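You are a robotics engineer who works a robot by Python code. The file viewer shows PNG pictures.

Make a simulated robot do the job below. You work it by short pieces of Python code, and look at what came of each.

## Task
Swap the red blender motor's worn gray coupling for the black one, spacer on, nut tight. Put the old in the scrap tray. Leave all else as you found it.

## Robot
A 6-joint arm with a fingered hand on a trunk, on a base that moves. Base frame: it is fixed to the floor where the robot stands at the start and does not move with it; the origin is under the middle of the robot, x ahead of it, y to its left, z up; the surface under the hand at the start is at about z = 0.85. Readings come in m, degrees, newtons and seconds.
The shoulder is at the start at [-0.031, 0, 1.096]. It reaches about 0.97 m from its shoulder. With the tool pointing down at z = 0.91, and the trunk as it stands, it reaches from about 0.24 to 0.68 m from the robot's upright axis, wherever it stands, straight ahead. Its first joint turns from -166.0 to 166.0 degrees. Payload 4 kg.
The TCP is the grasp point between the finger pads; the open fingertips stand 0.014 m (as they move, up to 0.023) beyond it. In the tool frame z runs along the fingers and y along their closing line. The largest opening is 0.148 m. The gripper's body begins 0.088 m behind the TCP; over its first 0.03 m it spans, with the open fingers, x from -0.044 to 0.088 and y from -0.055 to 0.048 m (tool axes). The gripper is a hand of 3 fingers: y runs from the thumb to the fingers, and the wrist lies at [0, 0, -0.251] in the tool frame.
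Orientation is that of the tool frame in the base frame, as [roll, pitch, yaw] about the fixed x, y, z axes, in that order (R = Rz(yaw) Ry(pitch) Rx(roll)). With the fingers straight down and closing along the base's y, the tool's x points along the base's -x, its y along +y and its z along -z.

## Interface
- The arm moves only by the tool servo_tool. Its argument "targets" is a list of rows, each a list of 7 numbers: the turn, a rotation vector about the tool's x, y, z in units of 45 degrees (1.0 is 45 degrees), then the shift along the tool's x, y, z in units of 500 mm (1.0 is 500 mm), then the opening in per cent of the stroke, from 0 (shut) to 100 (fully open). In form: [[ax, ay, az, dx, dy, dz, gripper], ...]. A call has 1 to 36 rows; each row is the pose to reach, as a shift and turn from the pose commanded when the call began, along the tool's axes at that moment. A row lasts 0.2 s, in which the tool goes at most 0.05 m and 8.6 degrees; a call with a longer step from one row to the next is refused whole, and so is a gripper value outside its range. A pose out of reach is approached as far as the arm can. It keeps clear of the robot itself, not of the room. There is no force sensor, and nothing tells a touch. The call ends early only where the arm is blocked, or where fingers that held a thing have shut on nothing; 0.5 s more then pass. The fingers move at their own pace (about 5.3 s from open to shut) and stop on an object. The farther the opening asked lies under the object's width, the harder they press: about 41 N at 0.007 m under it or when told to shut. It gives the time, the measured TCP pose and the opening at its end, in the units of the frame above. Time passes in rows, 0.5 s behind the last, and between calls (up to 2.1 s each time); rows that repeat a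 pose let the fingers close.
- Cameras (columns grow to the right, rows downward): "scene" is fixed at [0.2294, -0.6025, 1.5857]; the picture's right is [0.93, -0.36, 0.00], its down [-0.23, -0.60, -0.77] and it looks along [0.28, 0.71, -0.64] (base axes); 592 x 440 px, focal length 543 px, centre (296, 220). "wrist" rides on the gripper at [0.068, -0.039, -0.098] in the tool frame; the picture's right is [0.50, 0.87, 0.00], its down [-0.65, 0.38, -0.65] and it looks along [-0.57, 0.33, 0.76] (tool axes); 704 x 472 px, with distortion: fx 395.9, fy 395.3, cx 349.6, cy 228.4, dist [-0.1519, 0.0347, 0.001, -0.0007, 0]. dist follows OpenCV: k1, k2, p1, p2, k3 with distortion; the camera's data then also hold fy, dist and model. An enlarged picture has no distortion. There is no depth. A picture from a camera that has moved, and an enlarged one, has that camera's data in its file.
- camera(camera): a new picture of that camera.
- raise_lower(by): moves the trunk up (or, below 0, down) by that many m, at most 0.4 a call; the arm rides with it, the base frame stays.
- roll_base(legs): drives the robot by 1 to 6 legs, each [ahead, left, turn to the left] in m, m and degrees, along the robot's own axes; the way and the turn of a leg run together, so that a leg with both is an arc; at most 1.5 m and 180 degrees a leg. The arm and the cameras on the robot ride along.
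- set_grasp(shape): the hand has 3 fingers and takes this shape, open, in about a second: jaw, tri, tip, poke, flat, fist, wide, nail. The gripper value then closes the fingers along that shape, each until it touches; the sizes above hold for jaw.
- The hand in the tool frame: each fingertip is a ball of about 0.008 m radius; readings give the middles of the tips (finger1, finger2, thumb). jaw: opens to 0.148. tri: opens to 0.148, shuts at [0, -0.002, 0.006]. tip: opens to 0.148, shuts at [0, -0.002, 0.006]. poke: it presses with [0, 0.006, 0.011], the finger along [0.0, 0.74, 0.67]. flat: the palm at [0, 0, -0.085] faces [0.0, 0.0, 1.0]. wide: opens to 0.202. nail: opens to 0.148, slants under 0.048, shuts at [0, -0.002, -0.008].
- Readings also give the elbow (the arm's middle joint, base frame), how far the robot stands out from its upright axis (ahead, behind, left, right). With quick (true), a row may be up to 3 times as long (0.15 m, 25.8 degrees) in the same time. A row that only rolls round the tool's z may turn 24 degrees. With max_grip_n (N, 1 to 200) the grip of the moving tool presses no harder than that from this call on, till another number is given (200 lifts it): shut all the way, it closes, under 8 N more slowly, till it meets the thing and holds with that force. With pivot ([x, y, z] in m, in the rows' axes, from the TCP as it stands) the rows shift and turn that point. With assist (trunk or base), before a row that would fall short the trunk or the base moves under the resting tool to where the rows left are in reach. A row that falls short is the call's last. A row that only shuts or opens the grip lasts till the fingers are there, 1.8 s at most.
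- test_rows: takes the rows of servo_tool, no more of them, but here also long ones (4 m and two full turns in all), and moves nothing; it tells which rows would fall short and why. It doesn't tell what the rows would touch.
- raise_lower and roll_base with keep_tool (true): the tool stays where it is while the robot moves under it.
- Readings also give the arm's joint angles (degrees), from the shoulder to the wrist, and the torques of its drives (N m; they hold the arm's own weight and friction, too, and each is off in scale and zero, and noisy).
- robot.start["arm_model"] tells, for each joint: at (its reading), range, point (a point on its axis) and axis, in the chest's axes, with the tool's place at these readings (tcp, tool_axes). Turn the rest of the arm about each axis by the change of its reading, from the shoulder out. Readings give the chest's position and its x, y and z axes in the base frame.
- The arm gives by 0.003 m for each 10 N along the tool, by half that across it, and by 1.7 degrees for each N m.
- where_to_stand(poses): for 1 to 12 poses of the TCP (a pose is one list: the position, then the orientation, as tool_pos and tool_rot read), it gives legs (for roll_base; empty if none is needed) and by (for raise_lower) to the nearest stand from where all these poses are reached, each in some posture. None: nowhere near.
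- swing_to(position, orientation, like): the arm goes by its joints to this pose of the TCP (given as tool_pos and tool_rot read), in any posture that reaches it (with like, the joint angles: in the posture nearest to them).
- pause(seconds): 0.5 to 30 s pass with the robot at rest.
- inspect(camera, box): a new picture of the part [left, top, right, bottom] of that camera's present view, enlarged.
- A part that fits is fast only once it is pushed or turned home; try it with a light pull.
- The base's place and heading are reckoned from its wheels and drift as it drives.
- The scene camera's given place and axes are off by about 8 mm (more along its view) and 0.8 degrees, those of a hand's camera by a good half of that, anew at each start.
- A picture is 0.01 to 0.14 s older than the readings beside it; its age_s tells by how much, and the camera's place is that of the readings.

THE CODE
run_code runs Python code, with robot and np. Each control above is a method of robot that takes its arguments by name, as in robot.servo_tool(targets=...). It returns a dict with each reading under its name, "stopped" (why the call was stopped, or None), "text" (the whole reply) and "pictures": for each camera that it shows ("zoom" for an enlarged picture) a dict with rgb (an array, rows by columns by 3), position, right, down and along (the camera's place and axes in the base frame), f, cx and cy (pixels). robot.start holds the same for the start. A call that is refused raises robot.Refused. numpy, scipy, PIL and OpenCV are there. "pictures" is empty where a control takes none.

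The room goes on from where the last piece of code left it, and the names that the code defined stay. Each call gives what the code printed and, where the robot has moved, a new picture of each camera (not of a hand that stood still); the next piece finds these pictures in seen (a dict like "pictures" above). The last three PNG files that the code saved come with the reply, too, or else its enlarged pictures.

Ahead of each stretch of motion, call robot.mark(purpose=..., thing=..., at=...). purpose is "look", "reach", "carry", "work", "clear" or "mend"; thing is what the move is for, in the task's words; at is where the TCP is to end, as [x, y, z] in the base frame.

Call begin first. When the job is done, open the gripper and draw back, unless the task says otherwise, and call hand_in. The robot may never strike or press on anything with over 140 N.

Request:
begin()

```text
The code runs in /workdir/runs/start0.
time: 0.0
tool_pos: [0.3432, 0.246, 1.1344]
tool_rot: [180.0, 0.0, 179.9]
grip_width: 0.1478
shape: jaw
fingertips: [[0.071, 0.0406, 0.0065], [-0.0707, 0.0409, 0.0058], [0.0001, -0.081, 0.0061]]
joint angles: [-37.1, 3.5, 0.0, 97.3, -5.7, 72.1, -51.5]
joint torques: [-0.98, -11.98, -0.53, -7.35, 0.0, 0.03, -0.04]
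elbow: [0.0732, 0.0358, 1.4554]
trunk travel left (down, up): [-0.248, 0.069]
robot x, y, heading: [-0.0027, 0.0007, -0.1]
stands out: [0.426, 0.294, 0.341, 0.26]
chest position: [-0.06, -0.0006, 1.0995]
chest axes: [[0.9878, 0.0, -0.1557], [0.0, 1.0, 0.0], [0.1557, 0.0, 0.9878]]
at 0 s; pictures: scene, wrist
```

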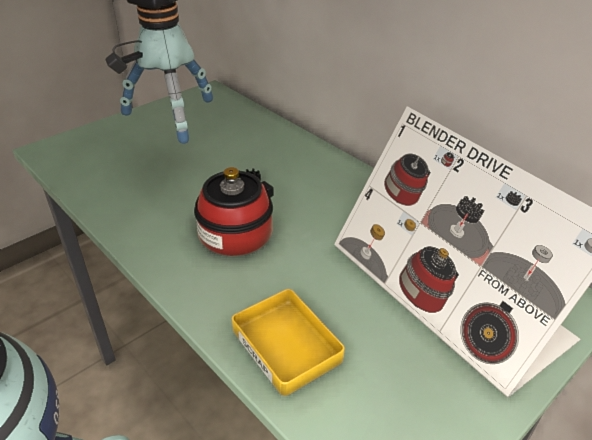

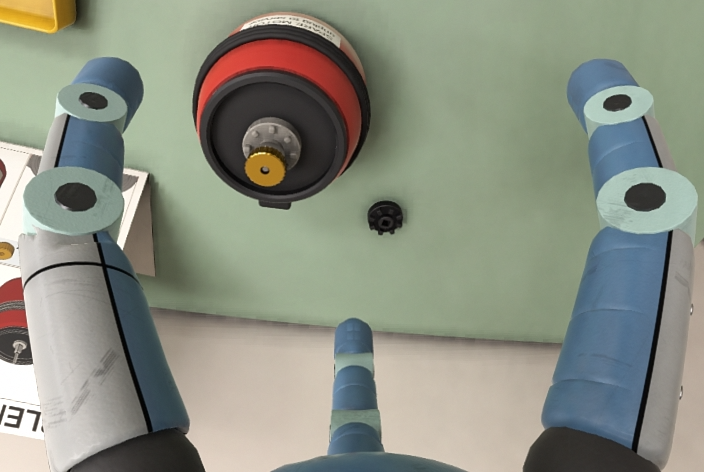

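```python
from PIL import Image
import cv2, json
def save(p,name):
    Image.fromarray(p['rgb']).save(name)
print(robot.start.keys())
print(robot.start['arm_model'])
for k,v in robot.start['pictures'].items():
    print(k,{a:b for a,b in v.items() if a!='rgb'})
r=robot.inspect(camera='scene',box=[330,95,592,400]); save(r['pictures']['zoom'],'card.png'); print(r['pictures']['zoom']['rgb'].shape)
r=robot.inspect(camera='scene',box=[185,155,285,260]); save(r['pictures']['zoom'],'motor.png')
r=robot.inspect(camera='wrist',box=[180,0,420,250]); save(r['pictures']['zoom'],'motorw.png')
```

```text
dict_keys(['stopped', 'text', 'time', 'tool_pos', 'tool_rot', 'grip_width', 'shape', 'fingertips', 'joint angles', 'joint torques', 'elbow', 'trunk travel left (down, up)', 'robot x, y, heading', 'stands out', 'chest position', 'chest axes', 'pictures', 'arm_model'])
{'at': [-37.07, 3.51, 0.0, 97.32, -5.67, 72.08, -51.46], 'range': [[-164.0, 164.0], [-84.0, 118.0], [0.0, 0.0], [2.0, 147.0], [-164.0, 164.0], [-115.0, 115.0], [-172.0, 172.0]], 'point': [[0.03, 0.0, -0.1675], [0.03, 0.0, 0.0], [0.0355, 0.0041, 0.1121], [0.0786, 0.0367, 0.3714], [0.1709, 0.1065, 0.3879], [0.3551, 0.2456, 0.3438], [0.366, 0.2456, 0.2746]], 'axis': [[0.0, 0.0, -1.0], [-0.6028, 0.7979, 0.0], [0.0, 0.0, 0.0], [-0.6028, 0.7979, 0.0], [0.7837, 0.5921, -0.1879], [-0.6147, 0.7828, -0.0971], [0.1559, -0.0001, -0.9878]], 'slides': [False, False, False, False, False, False, False], 'tcp': [0.3942, 0.2456, 0.0961], 'tool_axes': [[-0.9878, 0.0009, -0.1559], [0.0009, 1.0, 0.0001], [0.1559, -0.0001, -0.9878]]}
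scene {'position': array([ 0.2294, -0.6025,  1.5857]), 'right': array([ 0.9316, -0.3636,  0.    ]), 'down': array([-0.2331, -0.5973, -0.7674]), 'along': array([ 0.279 ,  0.7149, -0.6411]), 'f': 543.0, 'cx': 296.0, 'cy': 220.0, 'age_s': 0.058}
wrist {'position': array([0.2747, 0.2065, 1.2325]), 'right': array([-4.986e-01,  8.668e-01, -5.000e-04]), 'down': array([0.6558, 0.3776, 0.6537]), 'along': array([ 0.5668,  0.3257, -0.7568]), 'f': 395.9, 'cx': 349.6, 'cy': 228.4, 'fy': 395.3, 'dist': array([-0.1519,  0.0347,  0.001 , -0.0007,  0.    ]), 'model': 'radial', 'age_s': 0.023}
(440, 592, 3)
at 0 s; pictures: card.png, motor.png, motorw.png
```

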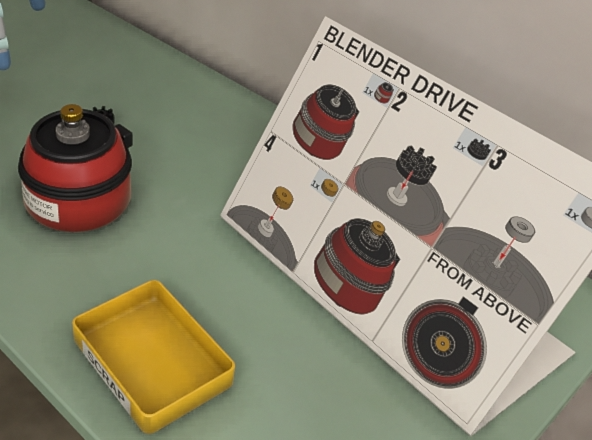

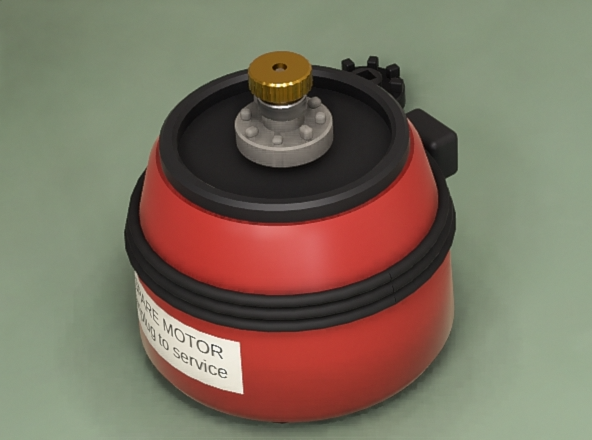

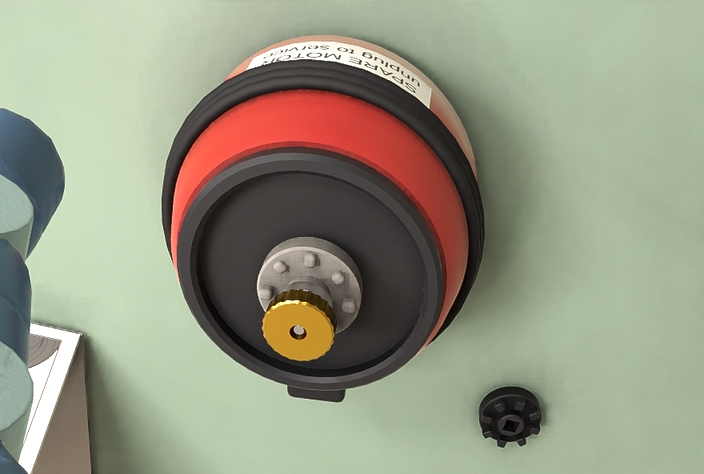

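```python
def zoom(cam,box,name):
    r=robot.inspect(camera=cam,box=box); p=r['pictures']['zoom']; save(p,name); return p
z1=zoom('scene',[370,110,490,230],'a.png')
z2=zoom('scene',[410,180,592,320],'b.png')
z3=zoom('scene',[335,200,470,320],'c.png')
print({a:b for a,b in z1.items() if a!='rgb'})
```

```text
{'position': array([ 0.2294, -0.6025,  1.5857]), 'right': array([ 0.9316, -0.3636,  0.    ]), 'down': array([-0.2331, -0.5973, -0.7674]), 'along': array([ 0.279 ,  0.7149, -0.6411]), 'f': 1991.1, 'cx': -195.3, 'cy': 403.3, 'age_s': 0.058}
at 0 s; pictures: a.png, b.png, c.png
```

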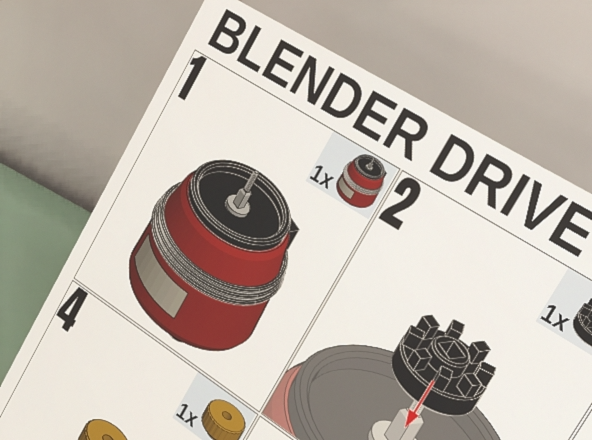

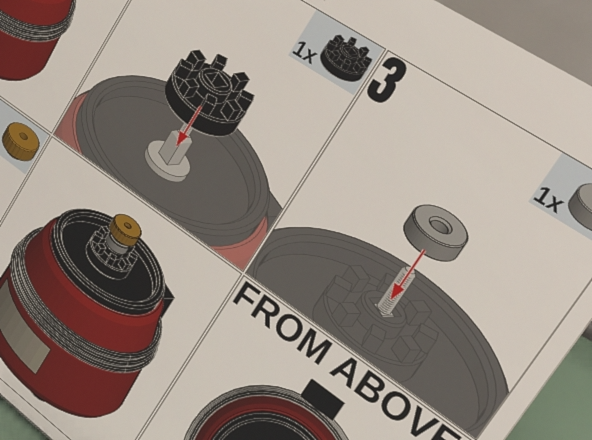

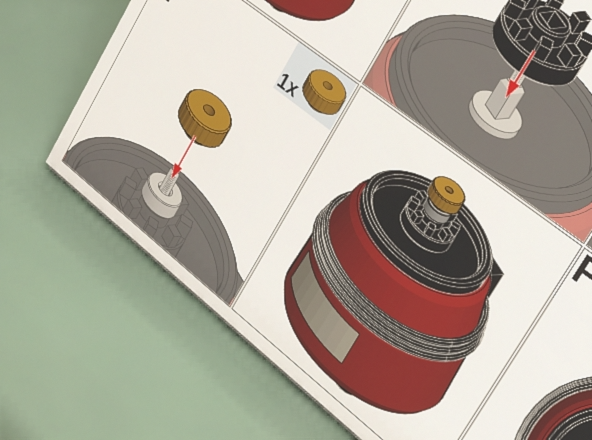

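```python
zs=zoom('scene',[205,158,275,210],'a.png')
zw=zoom('wrist',[215,108,333,196],'b.png')
zb=zoom('wrist',[345,185,425,245],'c.png')
for z in (zs,zw,zb): print({a:b for a,b in z.items() if a!='rgb'})
```

```text
{'position': array([ 0.2294, -0.6025,  1.5857]), 'right': array([ 0.9316, -0.3636,  0.    ]), 'down': array([-0.2331, -0.5973, -0.7674]), 'along': array([ 0.279 ,  0.7149, -0.6411]), 'f': 4592.5, 'cx': 769.6, 'cy': 524.5, 'age_s': 0.058}
{'position': array([0.2747, 0.2065, 1.2325]), 'right': array([-4.986e-01,  8.668e-01, -5.000e-04]), 'down': array([0.6558, 0.3776, 0.6537]), 'along': array([ 0.5668,  0.3257, -0.7568]), 'f': 2033.4, 'cx': 751.7, 'cy': 640.2, 'age_s': 0.023}
{'position': array([0.2747, 0.2065, 1.2325]), 'right': array([-4.986e-01,  8.668e-01, -5.000e-04]), 'down': array([0.6558, 0.3776, 0.6537]), 'along': array([ 0.5668,  0.3257, -0.7568]), 'f': 3097.8, 'cx': 72.6, 'cy': 342.7, 'age_s': 0.023}
at 0 s; pictures: a.png, b.png, c.png
```

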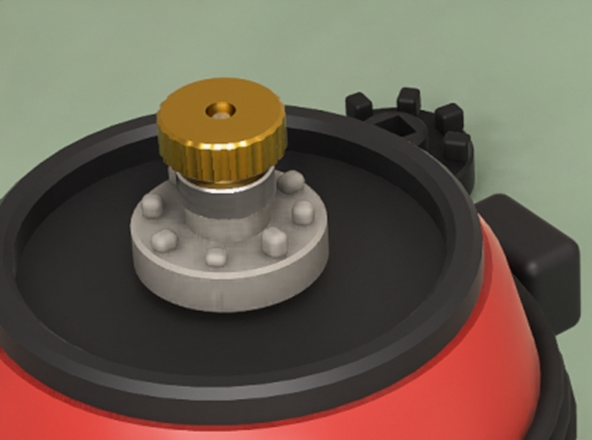

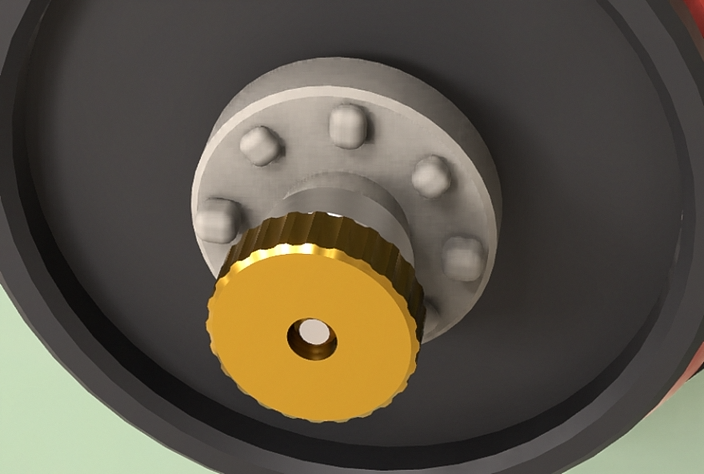

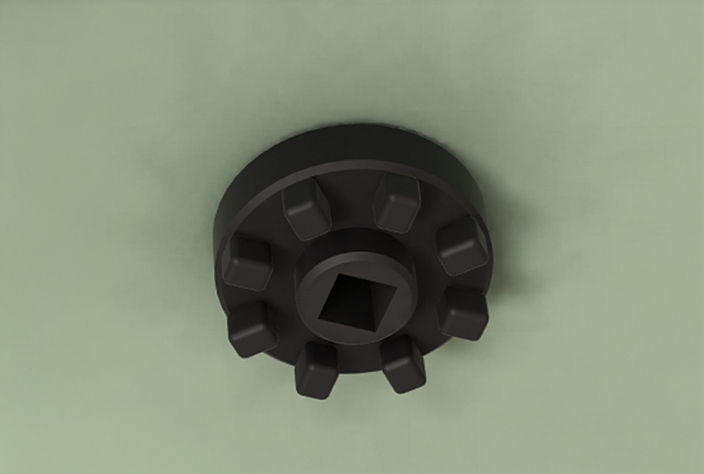

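```python
from scipy.spatial.transform import Rotation as Rot
np.set_printoptions(precision=4,suppress=True,linewidth=160)
def ray(p,u,v):
    if 'dist' in p:
        K=np.array([[p['f'],0,p['cx']],[0,p['fy'],p['cy']],[0,0,1]])
        x,y=cv2.undistortPointsIter(np.array([[[u,v]]],float),K,np.array(p['dist']),None,None,(3,100,1e-9))[0,0]
    else:
        x,y=(u-p['cx'])/p['f'],(v-p['cy'])/p['f']
    d=np.array(p['right'])*x+np.array(p['down'])*y+np.array(p['along'])
    return np.array(p['position']),d/np.linalg.norm(d)
def tri(rays):
    A=np.zeros((3,3));b=np.zeros(3)
    for o,d in rays:
        M=np.eye(3)-np.outer(d,d);A+=M;b+=M@o
    x=np.linalg.solve(A,b)
    return x,[np.linalg.norm(np.cross(x-o,d)) for o,d in rays]
def onz(p,u,v,z):
    o,d=ray(p,u,v);return o+d*(z-o[2])/d[2]
def proj(p,X):
    X=np.atleast_2d(X)-p['position']
    c=np.stack([X@p['right'],X@p['down'],X@p['along']],1)
    if 'dist' in p:
        K=np.array([[p['f'],0,p['cx']],[0,p['fy'],p['cy']],[0,0,1]])
        return cv2.projectPoints(c,np.zeros(3),np.zeros(3),K,np.array(p['dist']))[0][:,0]
    return np.stack([p['cx']+p['f']*c[:,0]/c[:,2],p['cy']+p['f']*c[:,1]/c[:,2]],1)
print(tri([ray(zs,221,109),ray(zw,312,339)]))
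print(tri([ray(zs,394,125),ray(zb,357,302)]))
for z in (0.98,0.99,1.0,1.01):
    print(z,onz(zw,312,339,z),np.linalg.norm(onz(zw,206,325,z)-onz(zw,422,345,z)),np.linalg.norm(onz(zs,157,115,z)-onz(zs,286,115,z)))
for z in (0.85,0.86,0.87):
    print(z,onz(zb,357,302,z),np.linalg.norm(onz(zb,214,265,z)-onz(zb,494,265,z)))
print(onz(robot.start['pictures']['scene'],288,345,0.855))
zt=zoom('scene',[100,30,230,150],'a.png')
zc=zoom('scene',[440,190,500,245],'b.png')
zd=zoom('scene',[395,145,435,180],'c.png')
```

```text
(array([0.425 , 0.2276, 1.0041]), [np.float64(0.003576168546051204), np.float64(0.0035761685460511377)])
(array([0.5111, 0.3927, 0.8717]), [np.float64(0.004425176766513236), np.float64(0.004425176766513144)])
0.98 [0.4455 0.2309 0.98  ] 0.03108857389388548 0.029710463795371952
0.99 [0.4388 0.2299 0.99  ] 0.02985734324462273 0.02921994928661565
1.0 [0.432  0.2289 1.    ] 0.02862611259535993 0.028729434777859254
1.01 [0.4252 0.228  1.01  ] 0.027394881946097113 0.02823892026910295
0.85 [0.5308 0.4065 0.85  ] 0.04470780052301284
0.86 [0.5241 0.4013 0.86  ] 0.043538969136790374
0.87 [0.5174 0.3961 0.87  ] 0.04237013775056782
[ 0.4185 -0.0818  0.855 ]
at 0 s; pictures: a.png, b.png, c.png
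```

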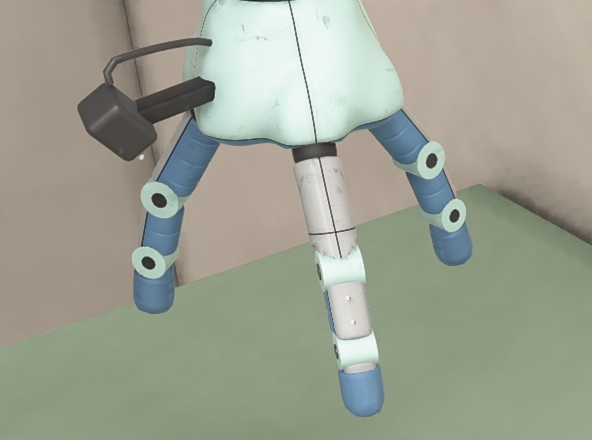

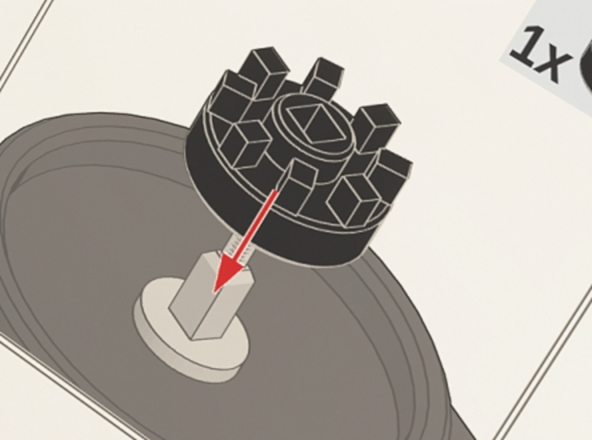

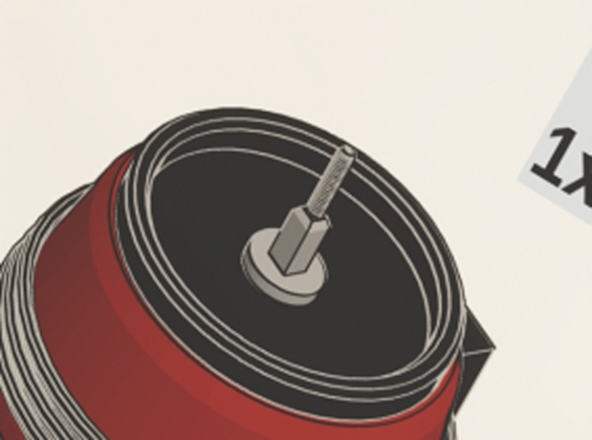

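```python
zoom('scene',[515,240,560,285],'a.png')
zoom('wrist',[220,160,340,260],'b.png')
zoom('wrist',[0,230,100,400],'c.png')
print(robot.where_to_stand(poses=[[0.428,0.228,1.0,180,0,180],[0.428,0.228,1.07,180,0,180],[0.52,0.40,0.865,180,0,180],[0.52,0.40,1.04,180,0,180],[0.42,-0.08,0.88,180,0,180]])['text'])
print(robot.start['text'])
```

```text
legs: [[0.075, 0.15, 0.0]]
by: 0.0
time: 0.0
tool_pos: [0.3432, 0.246, 1.1344]
tool_rot: [180.0, 0.0, 179.9]
grip_width: 0.1478
shape: jaw
fingertips: [[0.071, 0.0406, 0.0065], [-0.0707, 0.0409, 0.0058], [0.0001, -0.081, 0.0061]]
joint angles: [-37.1, 3.5, 0.0, 97.3, -5.7, 72.1, -51.5]
joint torques: [-0.98, -11.98, -0.53, -7.35, 0.0, 0.03, -0.04]
elbow: [0.0732, 0.0358, 1.4554]
trunk travel left (down, up): [-0.248, 0.069]
robot x, y, heading: [-0.0027, 0.0007, -0.1]
stands out: [0.426, 0.294, 0.341, 0.26]
chest position: [-0.06, -0.0006, 1.0995]
chest axes: [[0.9878, 0.0, -0.1557], [0.0, 1.0, 0.0], [0.1557, 0.0, 0.9878]]
at 0 s; pictures: scene, wrist, a.png, b.png, c.png
```

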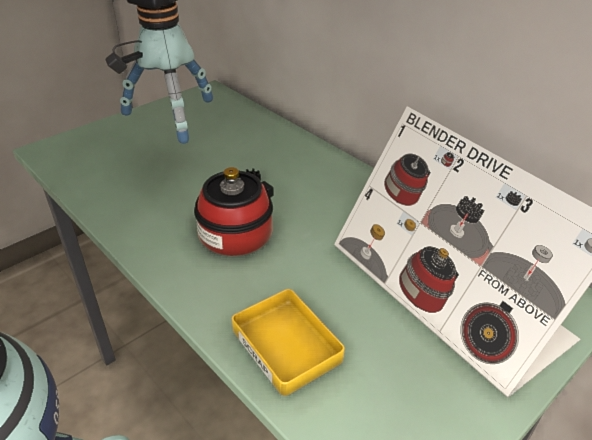

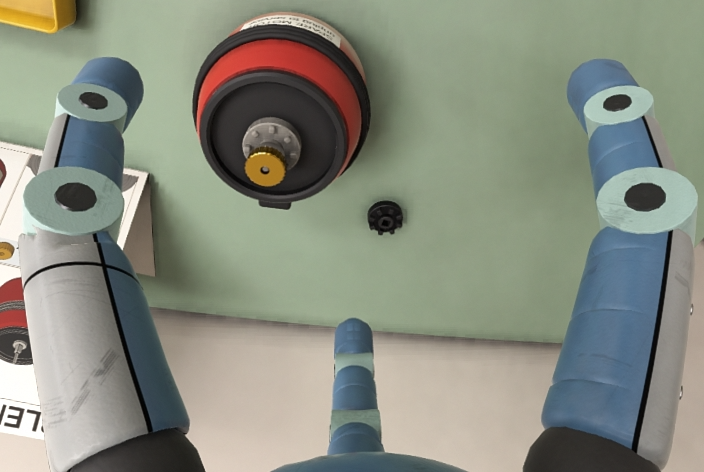

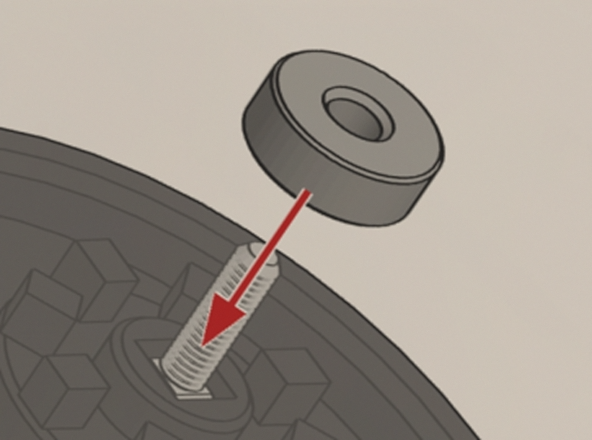

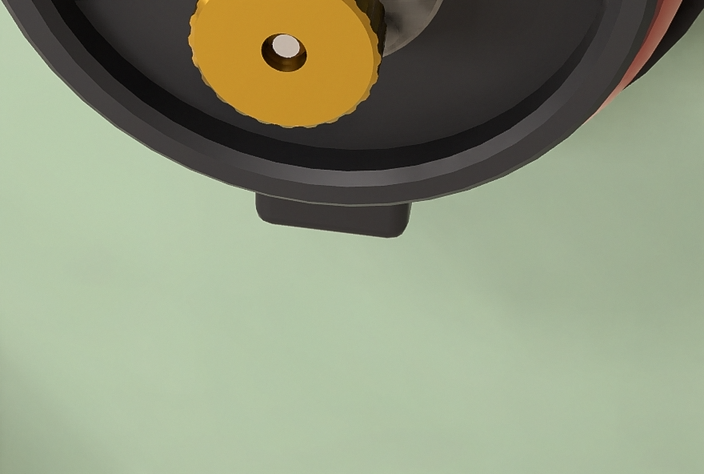

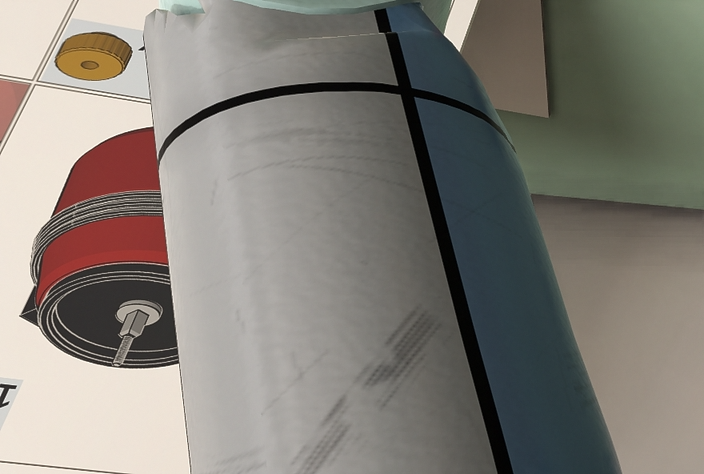

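```python
from scipy.spatial.transform import Slerp
S0=robot.start['pictures']['scene']; W0=robot.start['pictures']['wrist']
for uv in [(15,152),(283,440),(216,81),(335,245),(510,397),(579,338)]: print(uv,onz(S0,*uv,0.85))
for uv in [(232,320),(289,289),(345,349),(285,385)]: print('tray',uv,onz(S0,*uv,0.88))
def Rdown(yaw): return Rot.from_euler('xyz',[180,0,yaw],degrees=True)
cmd={'p':np.array(robot.start['tool_pos']),'yaw':180.0,'g':100.0}
def mkrows(pts):
    # pts: list of (pos, yaw, grip%) absolute, tool straight down
    R0=Rdown(cmd['yaw']); rows=[]
    for p,yaw,g in pts:
        d=R0.inv().apply(np.array(p)-cmd['p'])/0.5
        rows.append([0.0,0.0,float(-(yaw-cmd['yaw'])/45.0),*map(float,d),float(g)])
    return rows
for P in ([0.52,0.40,0.865],[0.52,0.40,0.93],[0.52,0.40,1.0],[0.50,0.36,1.04],[0.42,-0.08,0.88]):
    print(P,robot.test_rows(targets=mkrows([(P,180,100)]))['text'].split('time:')[0])
print(robot.test_rows(targets=mkrows([([0.428,0.228,1.05],y,100) for y in (120,60,0,-20,-30,-40)]))['text'].split('time:')[0])
```

```text
(15, 152) [-0.0054  0.7175  0.85  ]
(283, 440) [ 0.3548 -0.2303  0.85  ]
(216, 81) [0.5627 0.9219 0.85  ]
(335, 245) [0.5939 0.1167 0.85  ]
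(510, 397) [ 0.7001 -0.2914  0.85  ]
(579, 338) [ 0.8795 -0.2422  0.85  ]
tray (232, 320) [ 0.3433 -0.0183  0.88  ]
tray (289, 289) [0.4562 0.0125 0.88  ]
tray (345, 349) [ 0.4931 -0.1395  0.88  ]
tray (285, 385) [ 0.3822 -0.166   0.88  ]
[0.52, 0.4, 0.865] every row is in reach
fingertips at the last pose, as now bent (base frame): [[0.45, 0.44, 0.859], [0.592, 0.44, 0.859], [0.52, 0.317, 0.859]]
[0.52, 0.4, 0.93] every row is in reach
fingertips at the last pose, as now bent (base frame): [[0.449, 0.44, 0.924], [0.591, 0.44, 0.924], [0.52, 0.317, 0.924]]
[0.52, 0.4, 1.0] every row is in reach
fingertips at the last pose, as now bent (base frame): [[0.449, 0.44, 0.994], [0.591, 0.44, 0.994], [0.52, 0.317, 0.994]]
[0.5, 0.36, 1.04] every row is in reach
fingertips at the last pose, as now bent (base frame): [[0.429, 0.401, 1.034], [0.571, 0.4, 1.034], [0.5, 0.277, 1.034]]
[0.42, -0.08, 0.88] every row is in reach
fingertips at the last pose, as now bent (base frame): [[0.349, -0.039, 0.874], [0.491, -0.04, 0.874], [0.42, -0.162, 0.874]]
every row is in reach
fingertips at the last pose, as now bent (base frame): [[0.456, 0.15, 1.044], [0.348, 0.242, 1.044], [0.481, 0.29, 1.044]]
at 0 s; pictures: scene, wrist
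```

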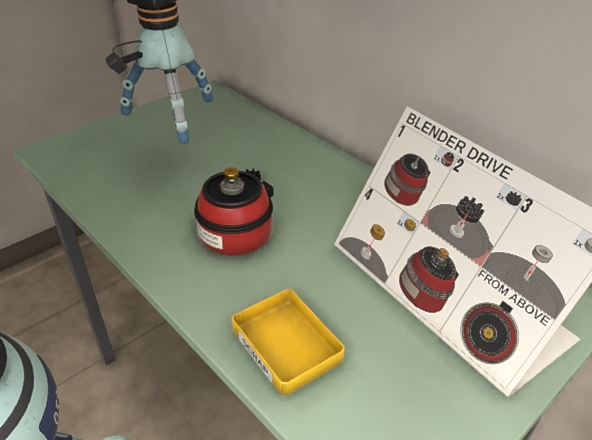

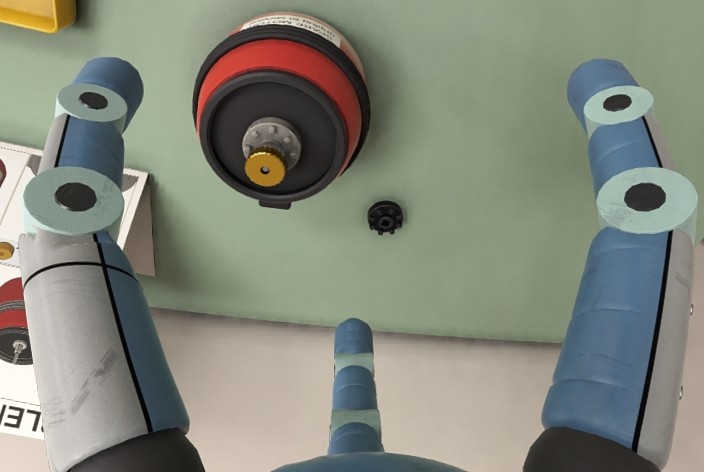

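```python
LOG=[]
def show(r):
    print('stopped:',r['stopped'],'| t',r['time'],'pos',r['tool_pos'],'rot',r['tool_rot'],'w',r['grip_width'])
    print('  tips',r['fingertips']); print('  q',r['joint angles'],'tau',r['joint torques'])
    print('  cmd',cmd['p'],cmd['yaw'],cmd['g'],'err mm',(np.array(r['tool_pos'])-cmd['p'])*1000,'chest',r['chest position'])
def path(wps,v=0.03,w=8.0):
    pts=[];p0,y0,g0=cmd['p'],cmd['yaw'],cmd['g']
    for wp in wps:
        p,y,g=np.array(wp[0],float),wp[1],wp[2]
        vv=wp[3] if len(wp)>3 else v
        n=max(1,int(np.ceil(max(np.linalg.norm(p-p0)/vv,abs(y-y0)/w)-1e-9)))
        for i in range(1,n+1):
            s=i/n;pts.append((p0+(p-p0)*s,y0+(y-y0)*s,g))
        p0,y0,g0=p,y,g
    return pts
def run(pts,quiet=False,**kw):
    r=robot.servo_tool(targets=mkrows(pts),**kw)
    cmd['p'],cmd['yaw'],cmd['g']=np.array(pts[-1][0],float),pts[-1][1],pts[-1][2]
    LOG.append((dict(cmd),r))
    if not quiet or r['stopped']: show(r)
    return r
def go(wps,v=0.03,w=8.0,**kw): return run(path(wps,v,w),**kw)
def G(width): return width/0.148*100
def zoom_at(X,half,name=None,cam='wrist'):
    p=robot.camera(camera=cam)['pictures'][cam]
    u,v=proj(p,np.array(X))[0]; H,W=p['rgb'].shape[:2]
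    hh=half*H/W
    u=min(max(u,half),W-half); v=min(max(v,hh),H-hh)
    z=robot.inspect(camera=cam,box=[int(round(u-half)),int(round(v-hh)),int(round(u+half)),int(round(v+hh))])['pictures']['zoom']
    if name: save(z,name)
    return z
VIEWS=[dict(r=robot.start,full=W0,nut=zw,blk=zb,scene=S0,shand=zt)]
NUT=np.array([0.430,0.228,1.002]); BLK=np.array([0.519,0.397,0.868])
robot.mark(purpose='reach',thing='nut',at=[0.43,0.228,1.045])
r=go([([0.39,0.237,1.10],108,70)])
VIEWS.append(dict(r=r,full=r['pictures']['wrist'],scene=r['pictures']['scene'],nut=zoom_at(NUT,70,'a.png'),shand=zoom_at(cmd['p'],60,cam='scene')))
r=go([([0.422,0.23,1.07],36,50)])
VIEWS.append(dict(r=r,full=r['pictures']['wrist'],scene=r['pictures']['scene'],nut=zoom_at(NUT,90,'b.png'),shand=zoom_at(cmd['p'],50,cam='scene')))
save(VIEWS[1]['full'],'c.png')
```

```text
stopped: None | t 2.2 pos [0.3908, 0.2353, 1.0993] rot [179.9, -0.3, 107.8] w 0.1031
  tips [[0.0523, 0.0314, 0.0058], [-0.0529, 0.0308, 0.0062], [-0.0001, -0.0596, 0.0067]]
  q [-32.0, 9.5, 0.0, 94.3, -4.8, 68.5, 15.7] tau [-0.72, -14.34, -0.28, -6.86, 0.07, -0.08, 0.0]
  cmd [0.39  0.237 1.1  ] 108.0 70 err mm [ 0.8 -1.7 -0.7] chest [-0.0599, -0.0007, 1.0995]
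Traceback (most recent call last):
  File "code7", line 37, in <module>
    VIEWS.append(dict(r=r,full=r['pictures']['wrist'],scene=r['pictures']['scene'],nut=zoom_at(NUT,70,'a.png'),shand=zoom_at(cmd['p'],60,cam='scene')))
                               ~~~~~~~~~~~~~^^^^^^^^^
KeyError: 'wrist'
at 2 s; pictures: scene, wrist
```

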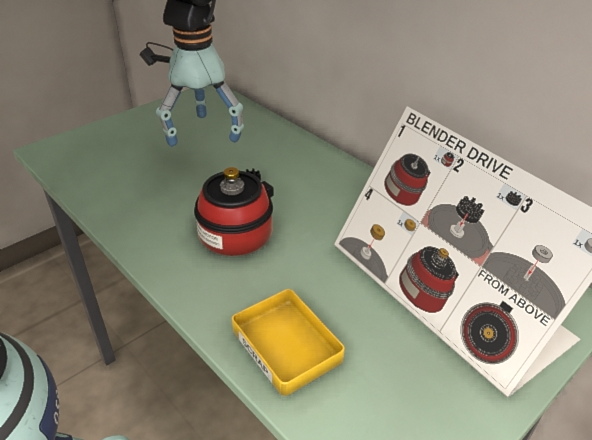

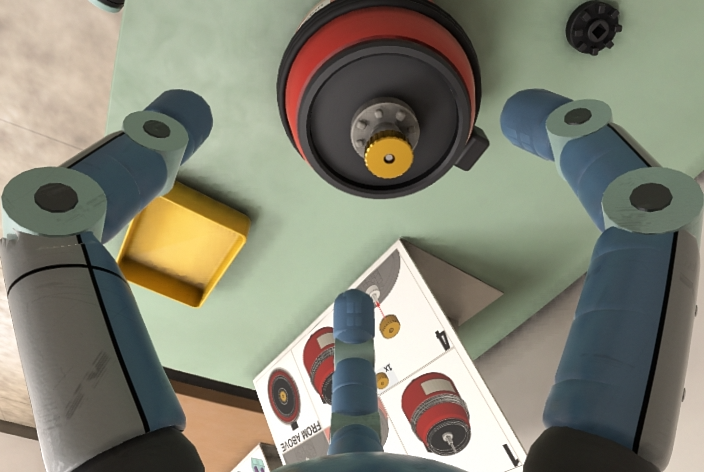

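```python
def view(targets={},names={}):
    rw=robot.camera(camera='wrist'); rs=robot.camera(camera='scene')
    V=dict(r=rw if 'tool_pos' in rw else LOG[-1][1],full=rw['pictures']['wrist'],scene=rs['pictures']['scene'],cmd=dict(cmd))
    for k,(X,h) in targets.items(): V[k]=zoom_at(X,h,names.get(k))
    V['shand']=zoom_at(cmd['p'],50,names.get('shand'),cam='scene')
    VIEWS.append(V); return V
print(robot.camera(camera='wrist').keys())
V=view({'nut':(NUT,70),'blk':(BLK,60)},{'nut':'a.png','blk':'c.png'}); show(V['r'])
print({a:b for a,b in V['full'].items() if a!='rgb'})
r=go([([0.422,0.23,1.07],36,50)])
V=view({'nut':(NUT,90)},{'nut':'b.png'}); show(V['r'])
print({a:b for a,b in V['full'].items() if a!='rgb'})
```

```text
dict_keys(['stopped', 'text', 'taken', 'pictures'])
stopped: None | t 2.2 pos [0.3908, 0.2353, 1.0993] rot [179.9, -0.3, 107.8] w 0.1031
  tips [[0.0523, 0.0314, 0.0058], [-0.0529, 0.0308, 0.0062], [-0.0001, -0.0596, 0.0067]]
  q [-32.0, 9.5, 0.0, 94.3, -4.8, 68.5, 15.7] tau [-0.72, -14.34, -0.28, -6.86, 0.07, -0.08, 0.0]
  cmd [0.39  0.237 1.1  ] 108.0 70 err mm [ 0.8 -1.7 -0.7] chest [-0.0599, -0.0007, 1.0995]
{'position': array([0.3325, 0.2887, 1.1983]), 'right': array([0.6715, 0.741 , 0.004 ]), 'down': array([ 0.5602, -0.5112,  0.6519]), 'along': array([ 0.4851, -0.4354, -0.7583]), 'f': 395.9, 'cx': 349.6, 'cy': 228.4, 'fy': 395.3, 'dist': array([-0.1519,  0.0347,  0.001 , -0.0007,  0.    ]), 'model': 'radial', 'age_s': 0.031}
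stopped: None | t 4.4 pos [0.4223, 0.2303, 1.0689] rot [-179.8, 0.1, 35.6] w 0.0737
  tips [[0.0391, 0.0224, 0.0062], [-0.0382, 0.0217, 0.006], [0.0009, -0.0451, 0.0056]]
  q [-29.0, 14.7, 0.0, 91.6, -4.6, 66.1, 85.0] tau [-0.76, -15.93, -0.48, -6.61, -0.04, -0.15, -0.11]
  cmd [0.422 0.23  1.07 ] 36.0 50 err mm [ 0.3  0.3 -1.1] chest [-0.0598, -0.0006, 1.0995]
stopped: None | t 4.4 pos [0.4223, 0.2303, 1.0689] rot [-179.8, 0.1, 35.6] w 0.0737
  tips [[0.0391, 0.0224, 0.0062], [-0.0382, 0.0217, 0.006], [0.0009, -0.0451, 0.0056]]
  q [-29.0, 14.7, 0.0, 91.6, -4.6, 66.1, 85.0] tau [-0.76, -15.93, -0.48, -6.61, -0.04, -0.15, -0.11]
  cmd [0.422 0.23  1.07 ] 36.0 50 err mm [ 0.3  0.3 -1.1] chest [-0.0598, -0.0006, 1.0995]
{'position': array([0.4566, 0.3021, 1.1657]), 'right': array([ 0.9112, -0.412 , -0.0031]), 'down': array([-0.3095, -0.6894,  0.6549]), 'along': array([-0.2719, -0.5958, -0.7557]), 'f': 395.9, 'cx': 349.6, 'cy': 228.4, 'fy': 395.3, 'dist': array([-0.1519,  0.0347,  0.001 , -0.0007,  0.    ]), 'model': 'radial', 'age_s': 0.048}
at 4 s; pictures: scene, wrist, a.png, c.png, b.png
```

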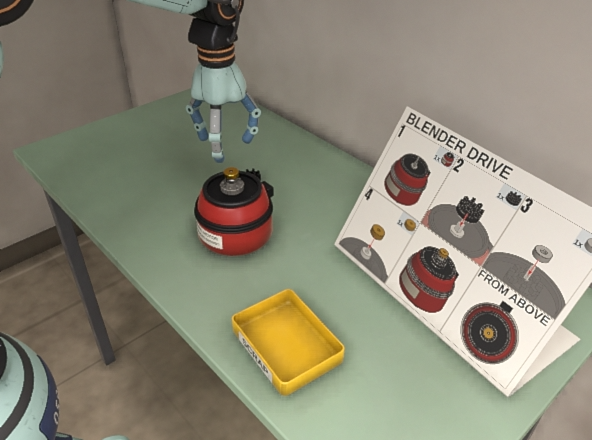

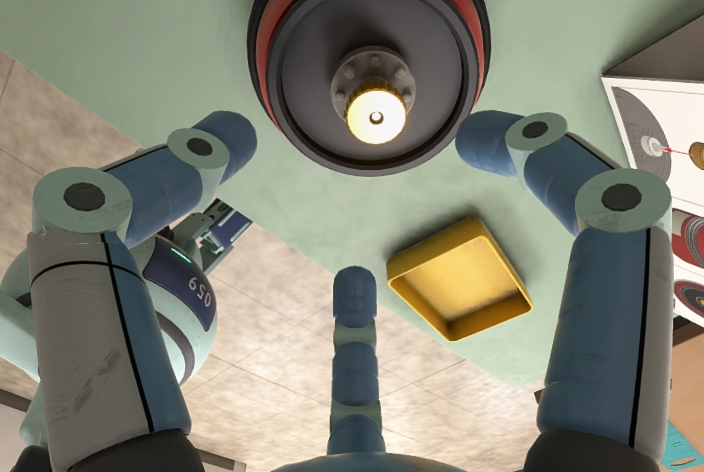

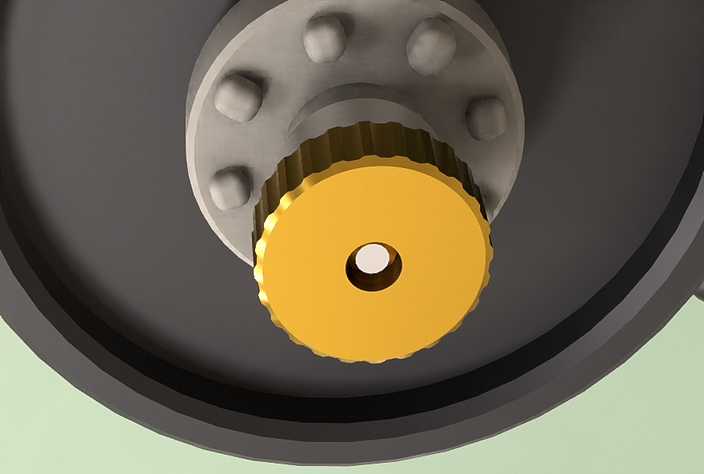

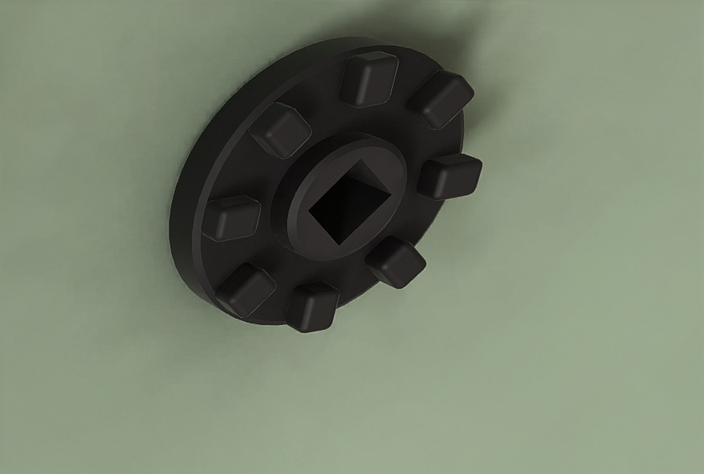

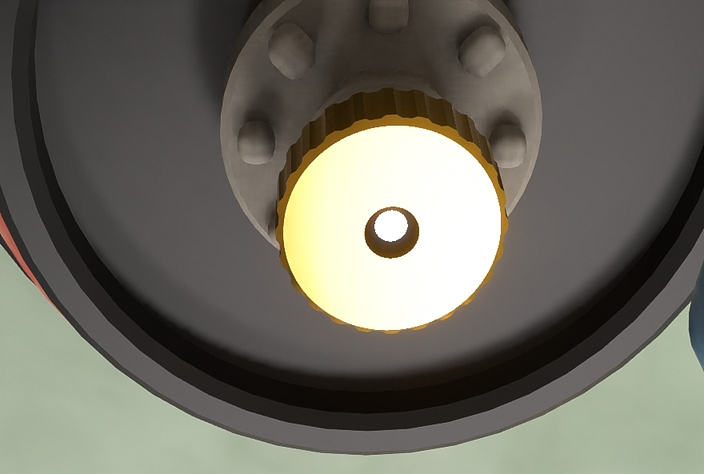

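```python
print(tri([ray(VIEWS[0]['nut'],312,339),ray(VIEWS[1]['nut'],374,267),ray(VIEWS[2]['nut'],392,232)]))
print(tri([ray(VIEWS[0]['blk'],357,302),ray(VIEWS[1]['blk'],350,202)]))
VIEWS[2]['tray']=zoom_at([0.42,-0.08,0.87],130)
VIEWS[2]['card']=zoom('wrist',[560,40,704,200],'c.png')
r=go([([0.430,0.229,1.04],-40,G(0.046))])
V=view({'nut':(NUT,110)},{'nut':'b.png','shand':'a.png'})
```

```text
(array([0.4345, 0.2277, 0.9997]), [np.float64(0.0023429325549074224), np.float64(0.0011416235236883455), np.float64(0.0013651008481163646)])
(array([0.5257, 0.4008, 0.8603]), [np.float64(0.0017021402931843258), np.float64(0.001702140293184402)])
stopped: None | t 6.9 pos [0.4303, 0.2273, 1.0389] rot [179.7, 0.1, -40.1] w 0.0454
  tips [[0.027, 0.0144, 0.0061], [-0.026, 0.0156, 0.0066], [-0.0004, -0.0307, 0.0062]]
  q [-28.1, 16.9, 0.0, 93.2, -4.6, 62.2, 160.1] tau [-1.08, -16.45, -0.37, -6.7, -0.02, -0.19, -0.04]
  cmd [0.43  0.229 1.04 ] -40.0 31.08108108108108 err mm [ 0.3 -1.7 -1.1] chest [-0.0599, -0.0005, 1.0995]
at 7 s; pictures: scene, wrist, c.png, b.png, a.png
```

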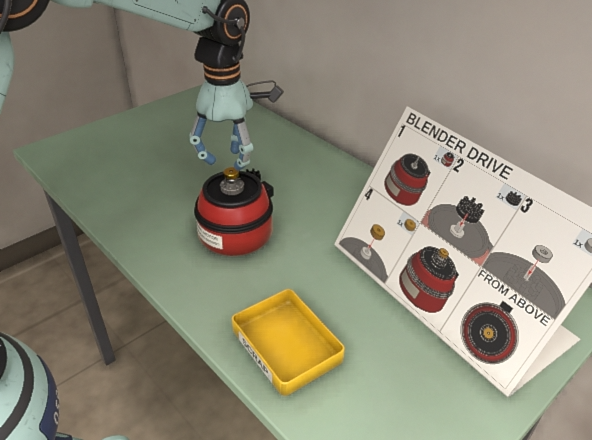

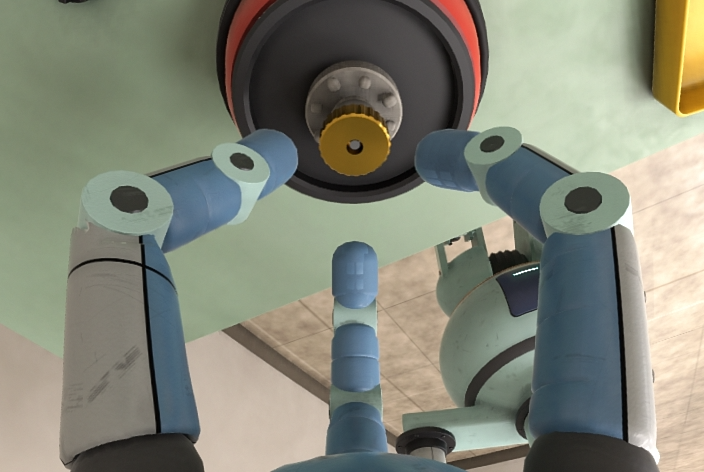

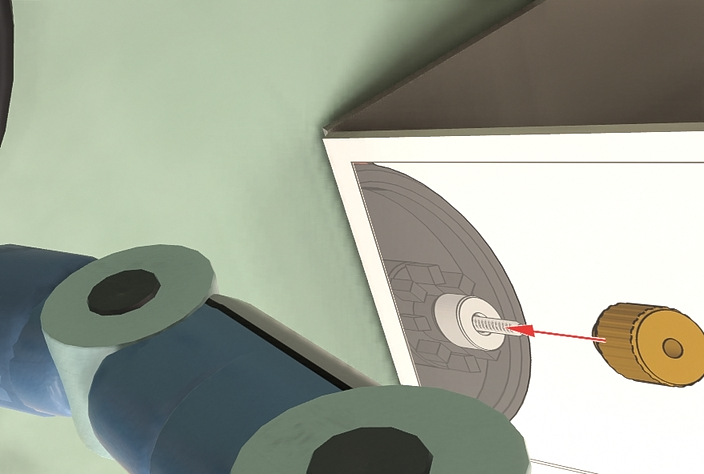

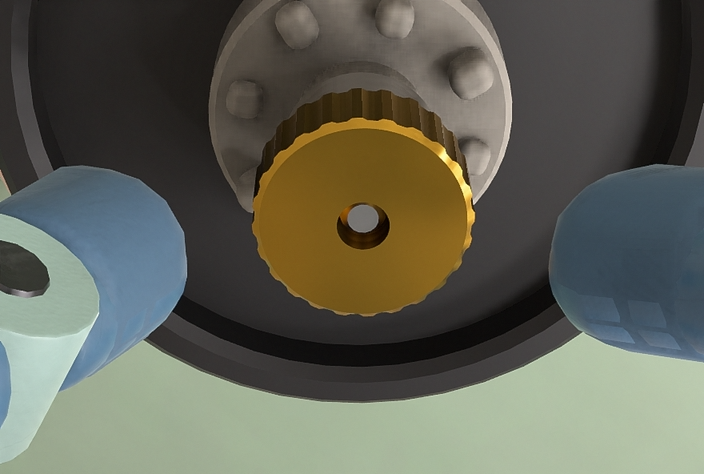

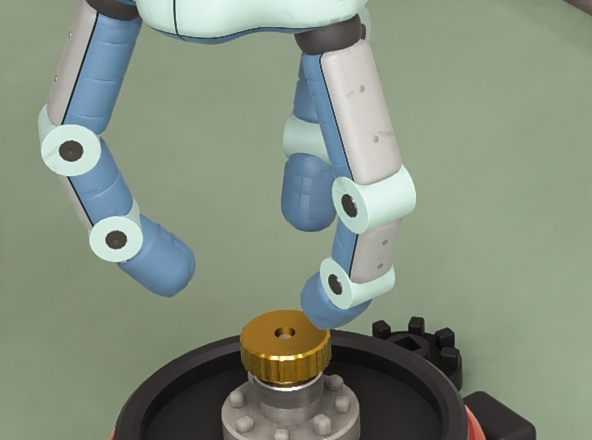

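```python
from scipy.optimize import least_squares
def toolpose(r): return np.array(r['tool_pos']),Rot.from_euler('xyz',r['tool_rot'],degrees=True)
def camR(p):
    M=np.stack([p['right'],p['down'],p['along']],1);U,_,Vt=np.linalg.svd(M);return Rot.from_matrix(U@Vt)
ms=[];mr=[]
for V in VIEWS:
    p,R=toolpose(V['r']); ms.append(R.inv().apply(V['full']['position']-p)); mr.append(R.inv()*camR(V['full']))
print(np.array(ms)); MP0=np.mean(ms,0); MR0=Rot.concatenate(mr).mean(); print(MR0.as_matrix())
def withpose(p,cp,cR):
    q=dict(p);M=cR.as_matrix();q['position']=cp;q['right']=M[:,0];q['down']=M[:,1];q['along']=M[:,2];return q
OBS=[(0,'nut','nut',312,339),(1,'nut','nut',374,267),(2,'nut','nut',392,232),(3,'nut','nut',363,225.5),
(0,'nut','stud',314,331),(1,'nut','stud',372,258),(2,'nut','stud',390.5,225),(3,'nut','stud',362.5,218),
(0,'blk','blk',357,302),(1,'blk','blk',350,202),
(0,'full','card',149.5,173),(1,'full','card',399,239),(2,'card','card',323,138),
(0,'full','leg',157,277),(1,'full','leg',502.5,293)]
names=['nut','stud','blk','card','leg']
X0={n:tri([ray(VIEWS[i][k],u,v) for i,k,m,u,v in OBS if m==n])[0] for n in names};print(X0)
def campose(i,x,nv):
    p,R=toolpose(VIEWS[i]['r']);d=x[6+6*i:12+6*i]
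    p=p+d[:3]*1e-3;R=Rot.from_rotvec(np.radians(d[3:]))*R
    return p+R.apply(MP0+x[:3]*1e-3),R*Rot.from_rotvec(np.radians(x[3:6]))*MR0
def res(x):
    nv=4;out=[x[:3]/3,x[3:6]/0.4]
    for i in range(nv): out+= [x[6+6*i:9+6*i]/0.6,x[9+6*i:12+6*i]/0.15]
    L=x[6+6*nv:].reshape(-1,3)*1e-3
    for i,k,m,u,v in OBS:
        q=withpose(VIEWS[i][k],*campose(i,x,nv))
        out.append((proj(q,L[names.index(m)])[0]-[u,v])/1.0)
    return np.concatenate(out)
x0=np.concatenate([np.zeros(30),np.concatenate([X0[n] for n in names])*1e3])
s=least_squares(res,x0);cov=np.linalg.inv(s.jac.T@s.jac);sd=np.sqrt(np.diag(cov))
print(s.cost,s.x[:6],sd[:6]);print(s.x[6:30].reshape(4,6));print(s.x[30:].reshape(-1,3));print(sd[30:].reshape(-1,3)); XB=s.x
```

```text
[[ 0.0684 -0.0396 -0.0981]
 [ 0.0692 -0.039  -0.0987]
 [ 0.0695 -0.0388 -0.0968]
 [ 0.0675 -0.04   -0.0995]]
[[ 0.5008 -0.6543 -0.5667]
 [ 0.8656  0.3791  0.3273]
 [ 0.0007 -0.6544  0.7562]]
{'nut': array([0.4335, 0.2275, 1.0012]), 'stud': array([0.4335, 0.2274, 0.9993]), 'blk': array([0.5257, 0.4008, 0.8603]), 'card': array([0.6063, 0.1216, 0.8499]), 'leg': array([0.7704, 0.1712, 0.8629])}
3.703714278865122 [ 0.1897 -2.2287 -0.032   0.0287  0.1264  0.073 ] [1.5282 1.0806 2.9993 0.2172 0.253  0.3701]
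[[ 0.2034 -0.1796  0.0934 -0.04    0.035  -0.0252]
 [-0.5785  0.4255 -0.3199  0.0283 -0.04    0.0175]
 [ 0.4342 -0.6807  0.1602 -0.0196  0.0082  0.0023]
 [-0.0591  0.4348  0.0662  0.0188  0.0031  0.0012]]
[[432.9192 226.6905 997.8811]
 [432.8654 226.6865 995.879 ]
 [528.7063 402.8572 851.7018]
 [609.1117 117.9806 842.841 ]
 [780.6547 167.4943 852.4012]]
[[ 0.5012  0.4231  3.9174]
 [ 0.5012  0.4235  3.9376]
 [ 4.6562  4.4308 10.6431]
 [ 3.8496  2.5352  7.4578]
 [12.3579  3.302  11.0937]]
at 7 s; pictures: none, as the robot has not moved
```

```python
for V in VIEWS:
    print(V['full']['position'],V['nut']['position'],V['full']['along'],V['nut']['along'])
def tipsnom(w):
    r=w/2+0.008
    return np.array([[r*np.cos(np.radians(a)),r*np.sin(np.radians(a)),0.006] for a in (30,150,270)])
def drawballs(p,C,rad=0.008,sc=1,img=None,col=(255,255,0)):
    im=cv2.resize(p['rgb'],None,fx=sc,fy=sc,interpolation=cv2.INTER_CUBIC) if img is None else img
    for c in C:
        d=c-p['position'];D=np.linalg.norm(d);d/=D
        a=np.cross(d,[0.3,0.5,0.8]);a/=np.linalg.norm(a);b=np.cross(d,a)
        t=np.linspace(0,2*np.pi,40)
        P=c+rad*D/np.sqrt(D*D-rad*rad)*(np.outer(np.cos(t),a)+np.outer(np.sin(t),b))
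        for u,v in proj(p,P): cv2.circle(im,(int(round((u+.5)*sc-.5)),int(round((v+.5)*sc-.5))),1,col,-1)
    return im
ims=[];ims2=[]
for i,V in enumerate(VIEWS):
    p,R=toolpose(V['r']);T=tipsnom(V['r']['grip_width'])
    ims.append(drawballs(V['shand'],p+R.apply(T)))
    q=withpose(V['full'],MP0+XB[:3]*1e-3,Rot.from_rotvec(np.radians(XB[3:6]))*MR0)
    ims2.append(drawballs(q,T))
def grid(ims,name,nc=2):
    while len(ims)%nc: ims=ims+[ims[0]*0]
    Image.fromarray(np.vstack([np.hstack(ims[i:i+nc]) for i in range(0,len(ims),nc)])).save(name)
grid(ims,'a.png');grid(ims2,'b.png')
print(proj(VIEWS[3]['shand'],[[0.4329,0.2267,0.998],[0.4329,0.2267,1.0]]))
```

```text
[0.2747 0.2065 1.2325] [0.2747 0.2065 1.2325] [ 0.5668  0.3257 -0.7568] [ 0.5668  0.3257 -0.7568]
[0.3325 0.2887 1.1983] [0.3325 0.2887 1.1983] [ 0.4851 -0.4354 -0.7583] [ 0.4851 -0.4354 -0.7583]
[0.4566 0.3021 1.1657] [0.4566 0.3021 1.1657] [-0.2719 -0.5958 -0.7557] [-0.2719 -0.5958 -0.7557]
[0.5082 0.2147 1.1381] [0.5082 0.2147 1.1381] [-0.6473  0.1134 -0.7537] [-0.6473  0.1134 -0.7537]
[[318.4465 335.32  ]
 [318.008  330.1472]]
at 7 s; pictures: a.png, b.png
```

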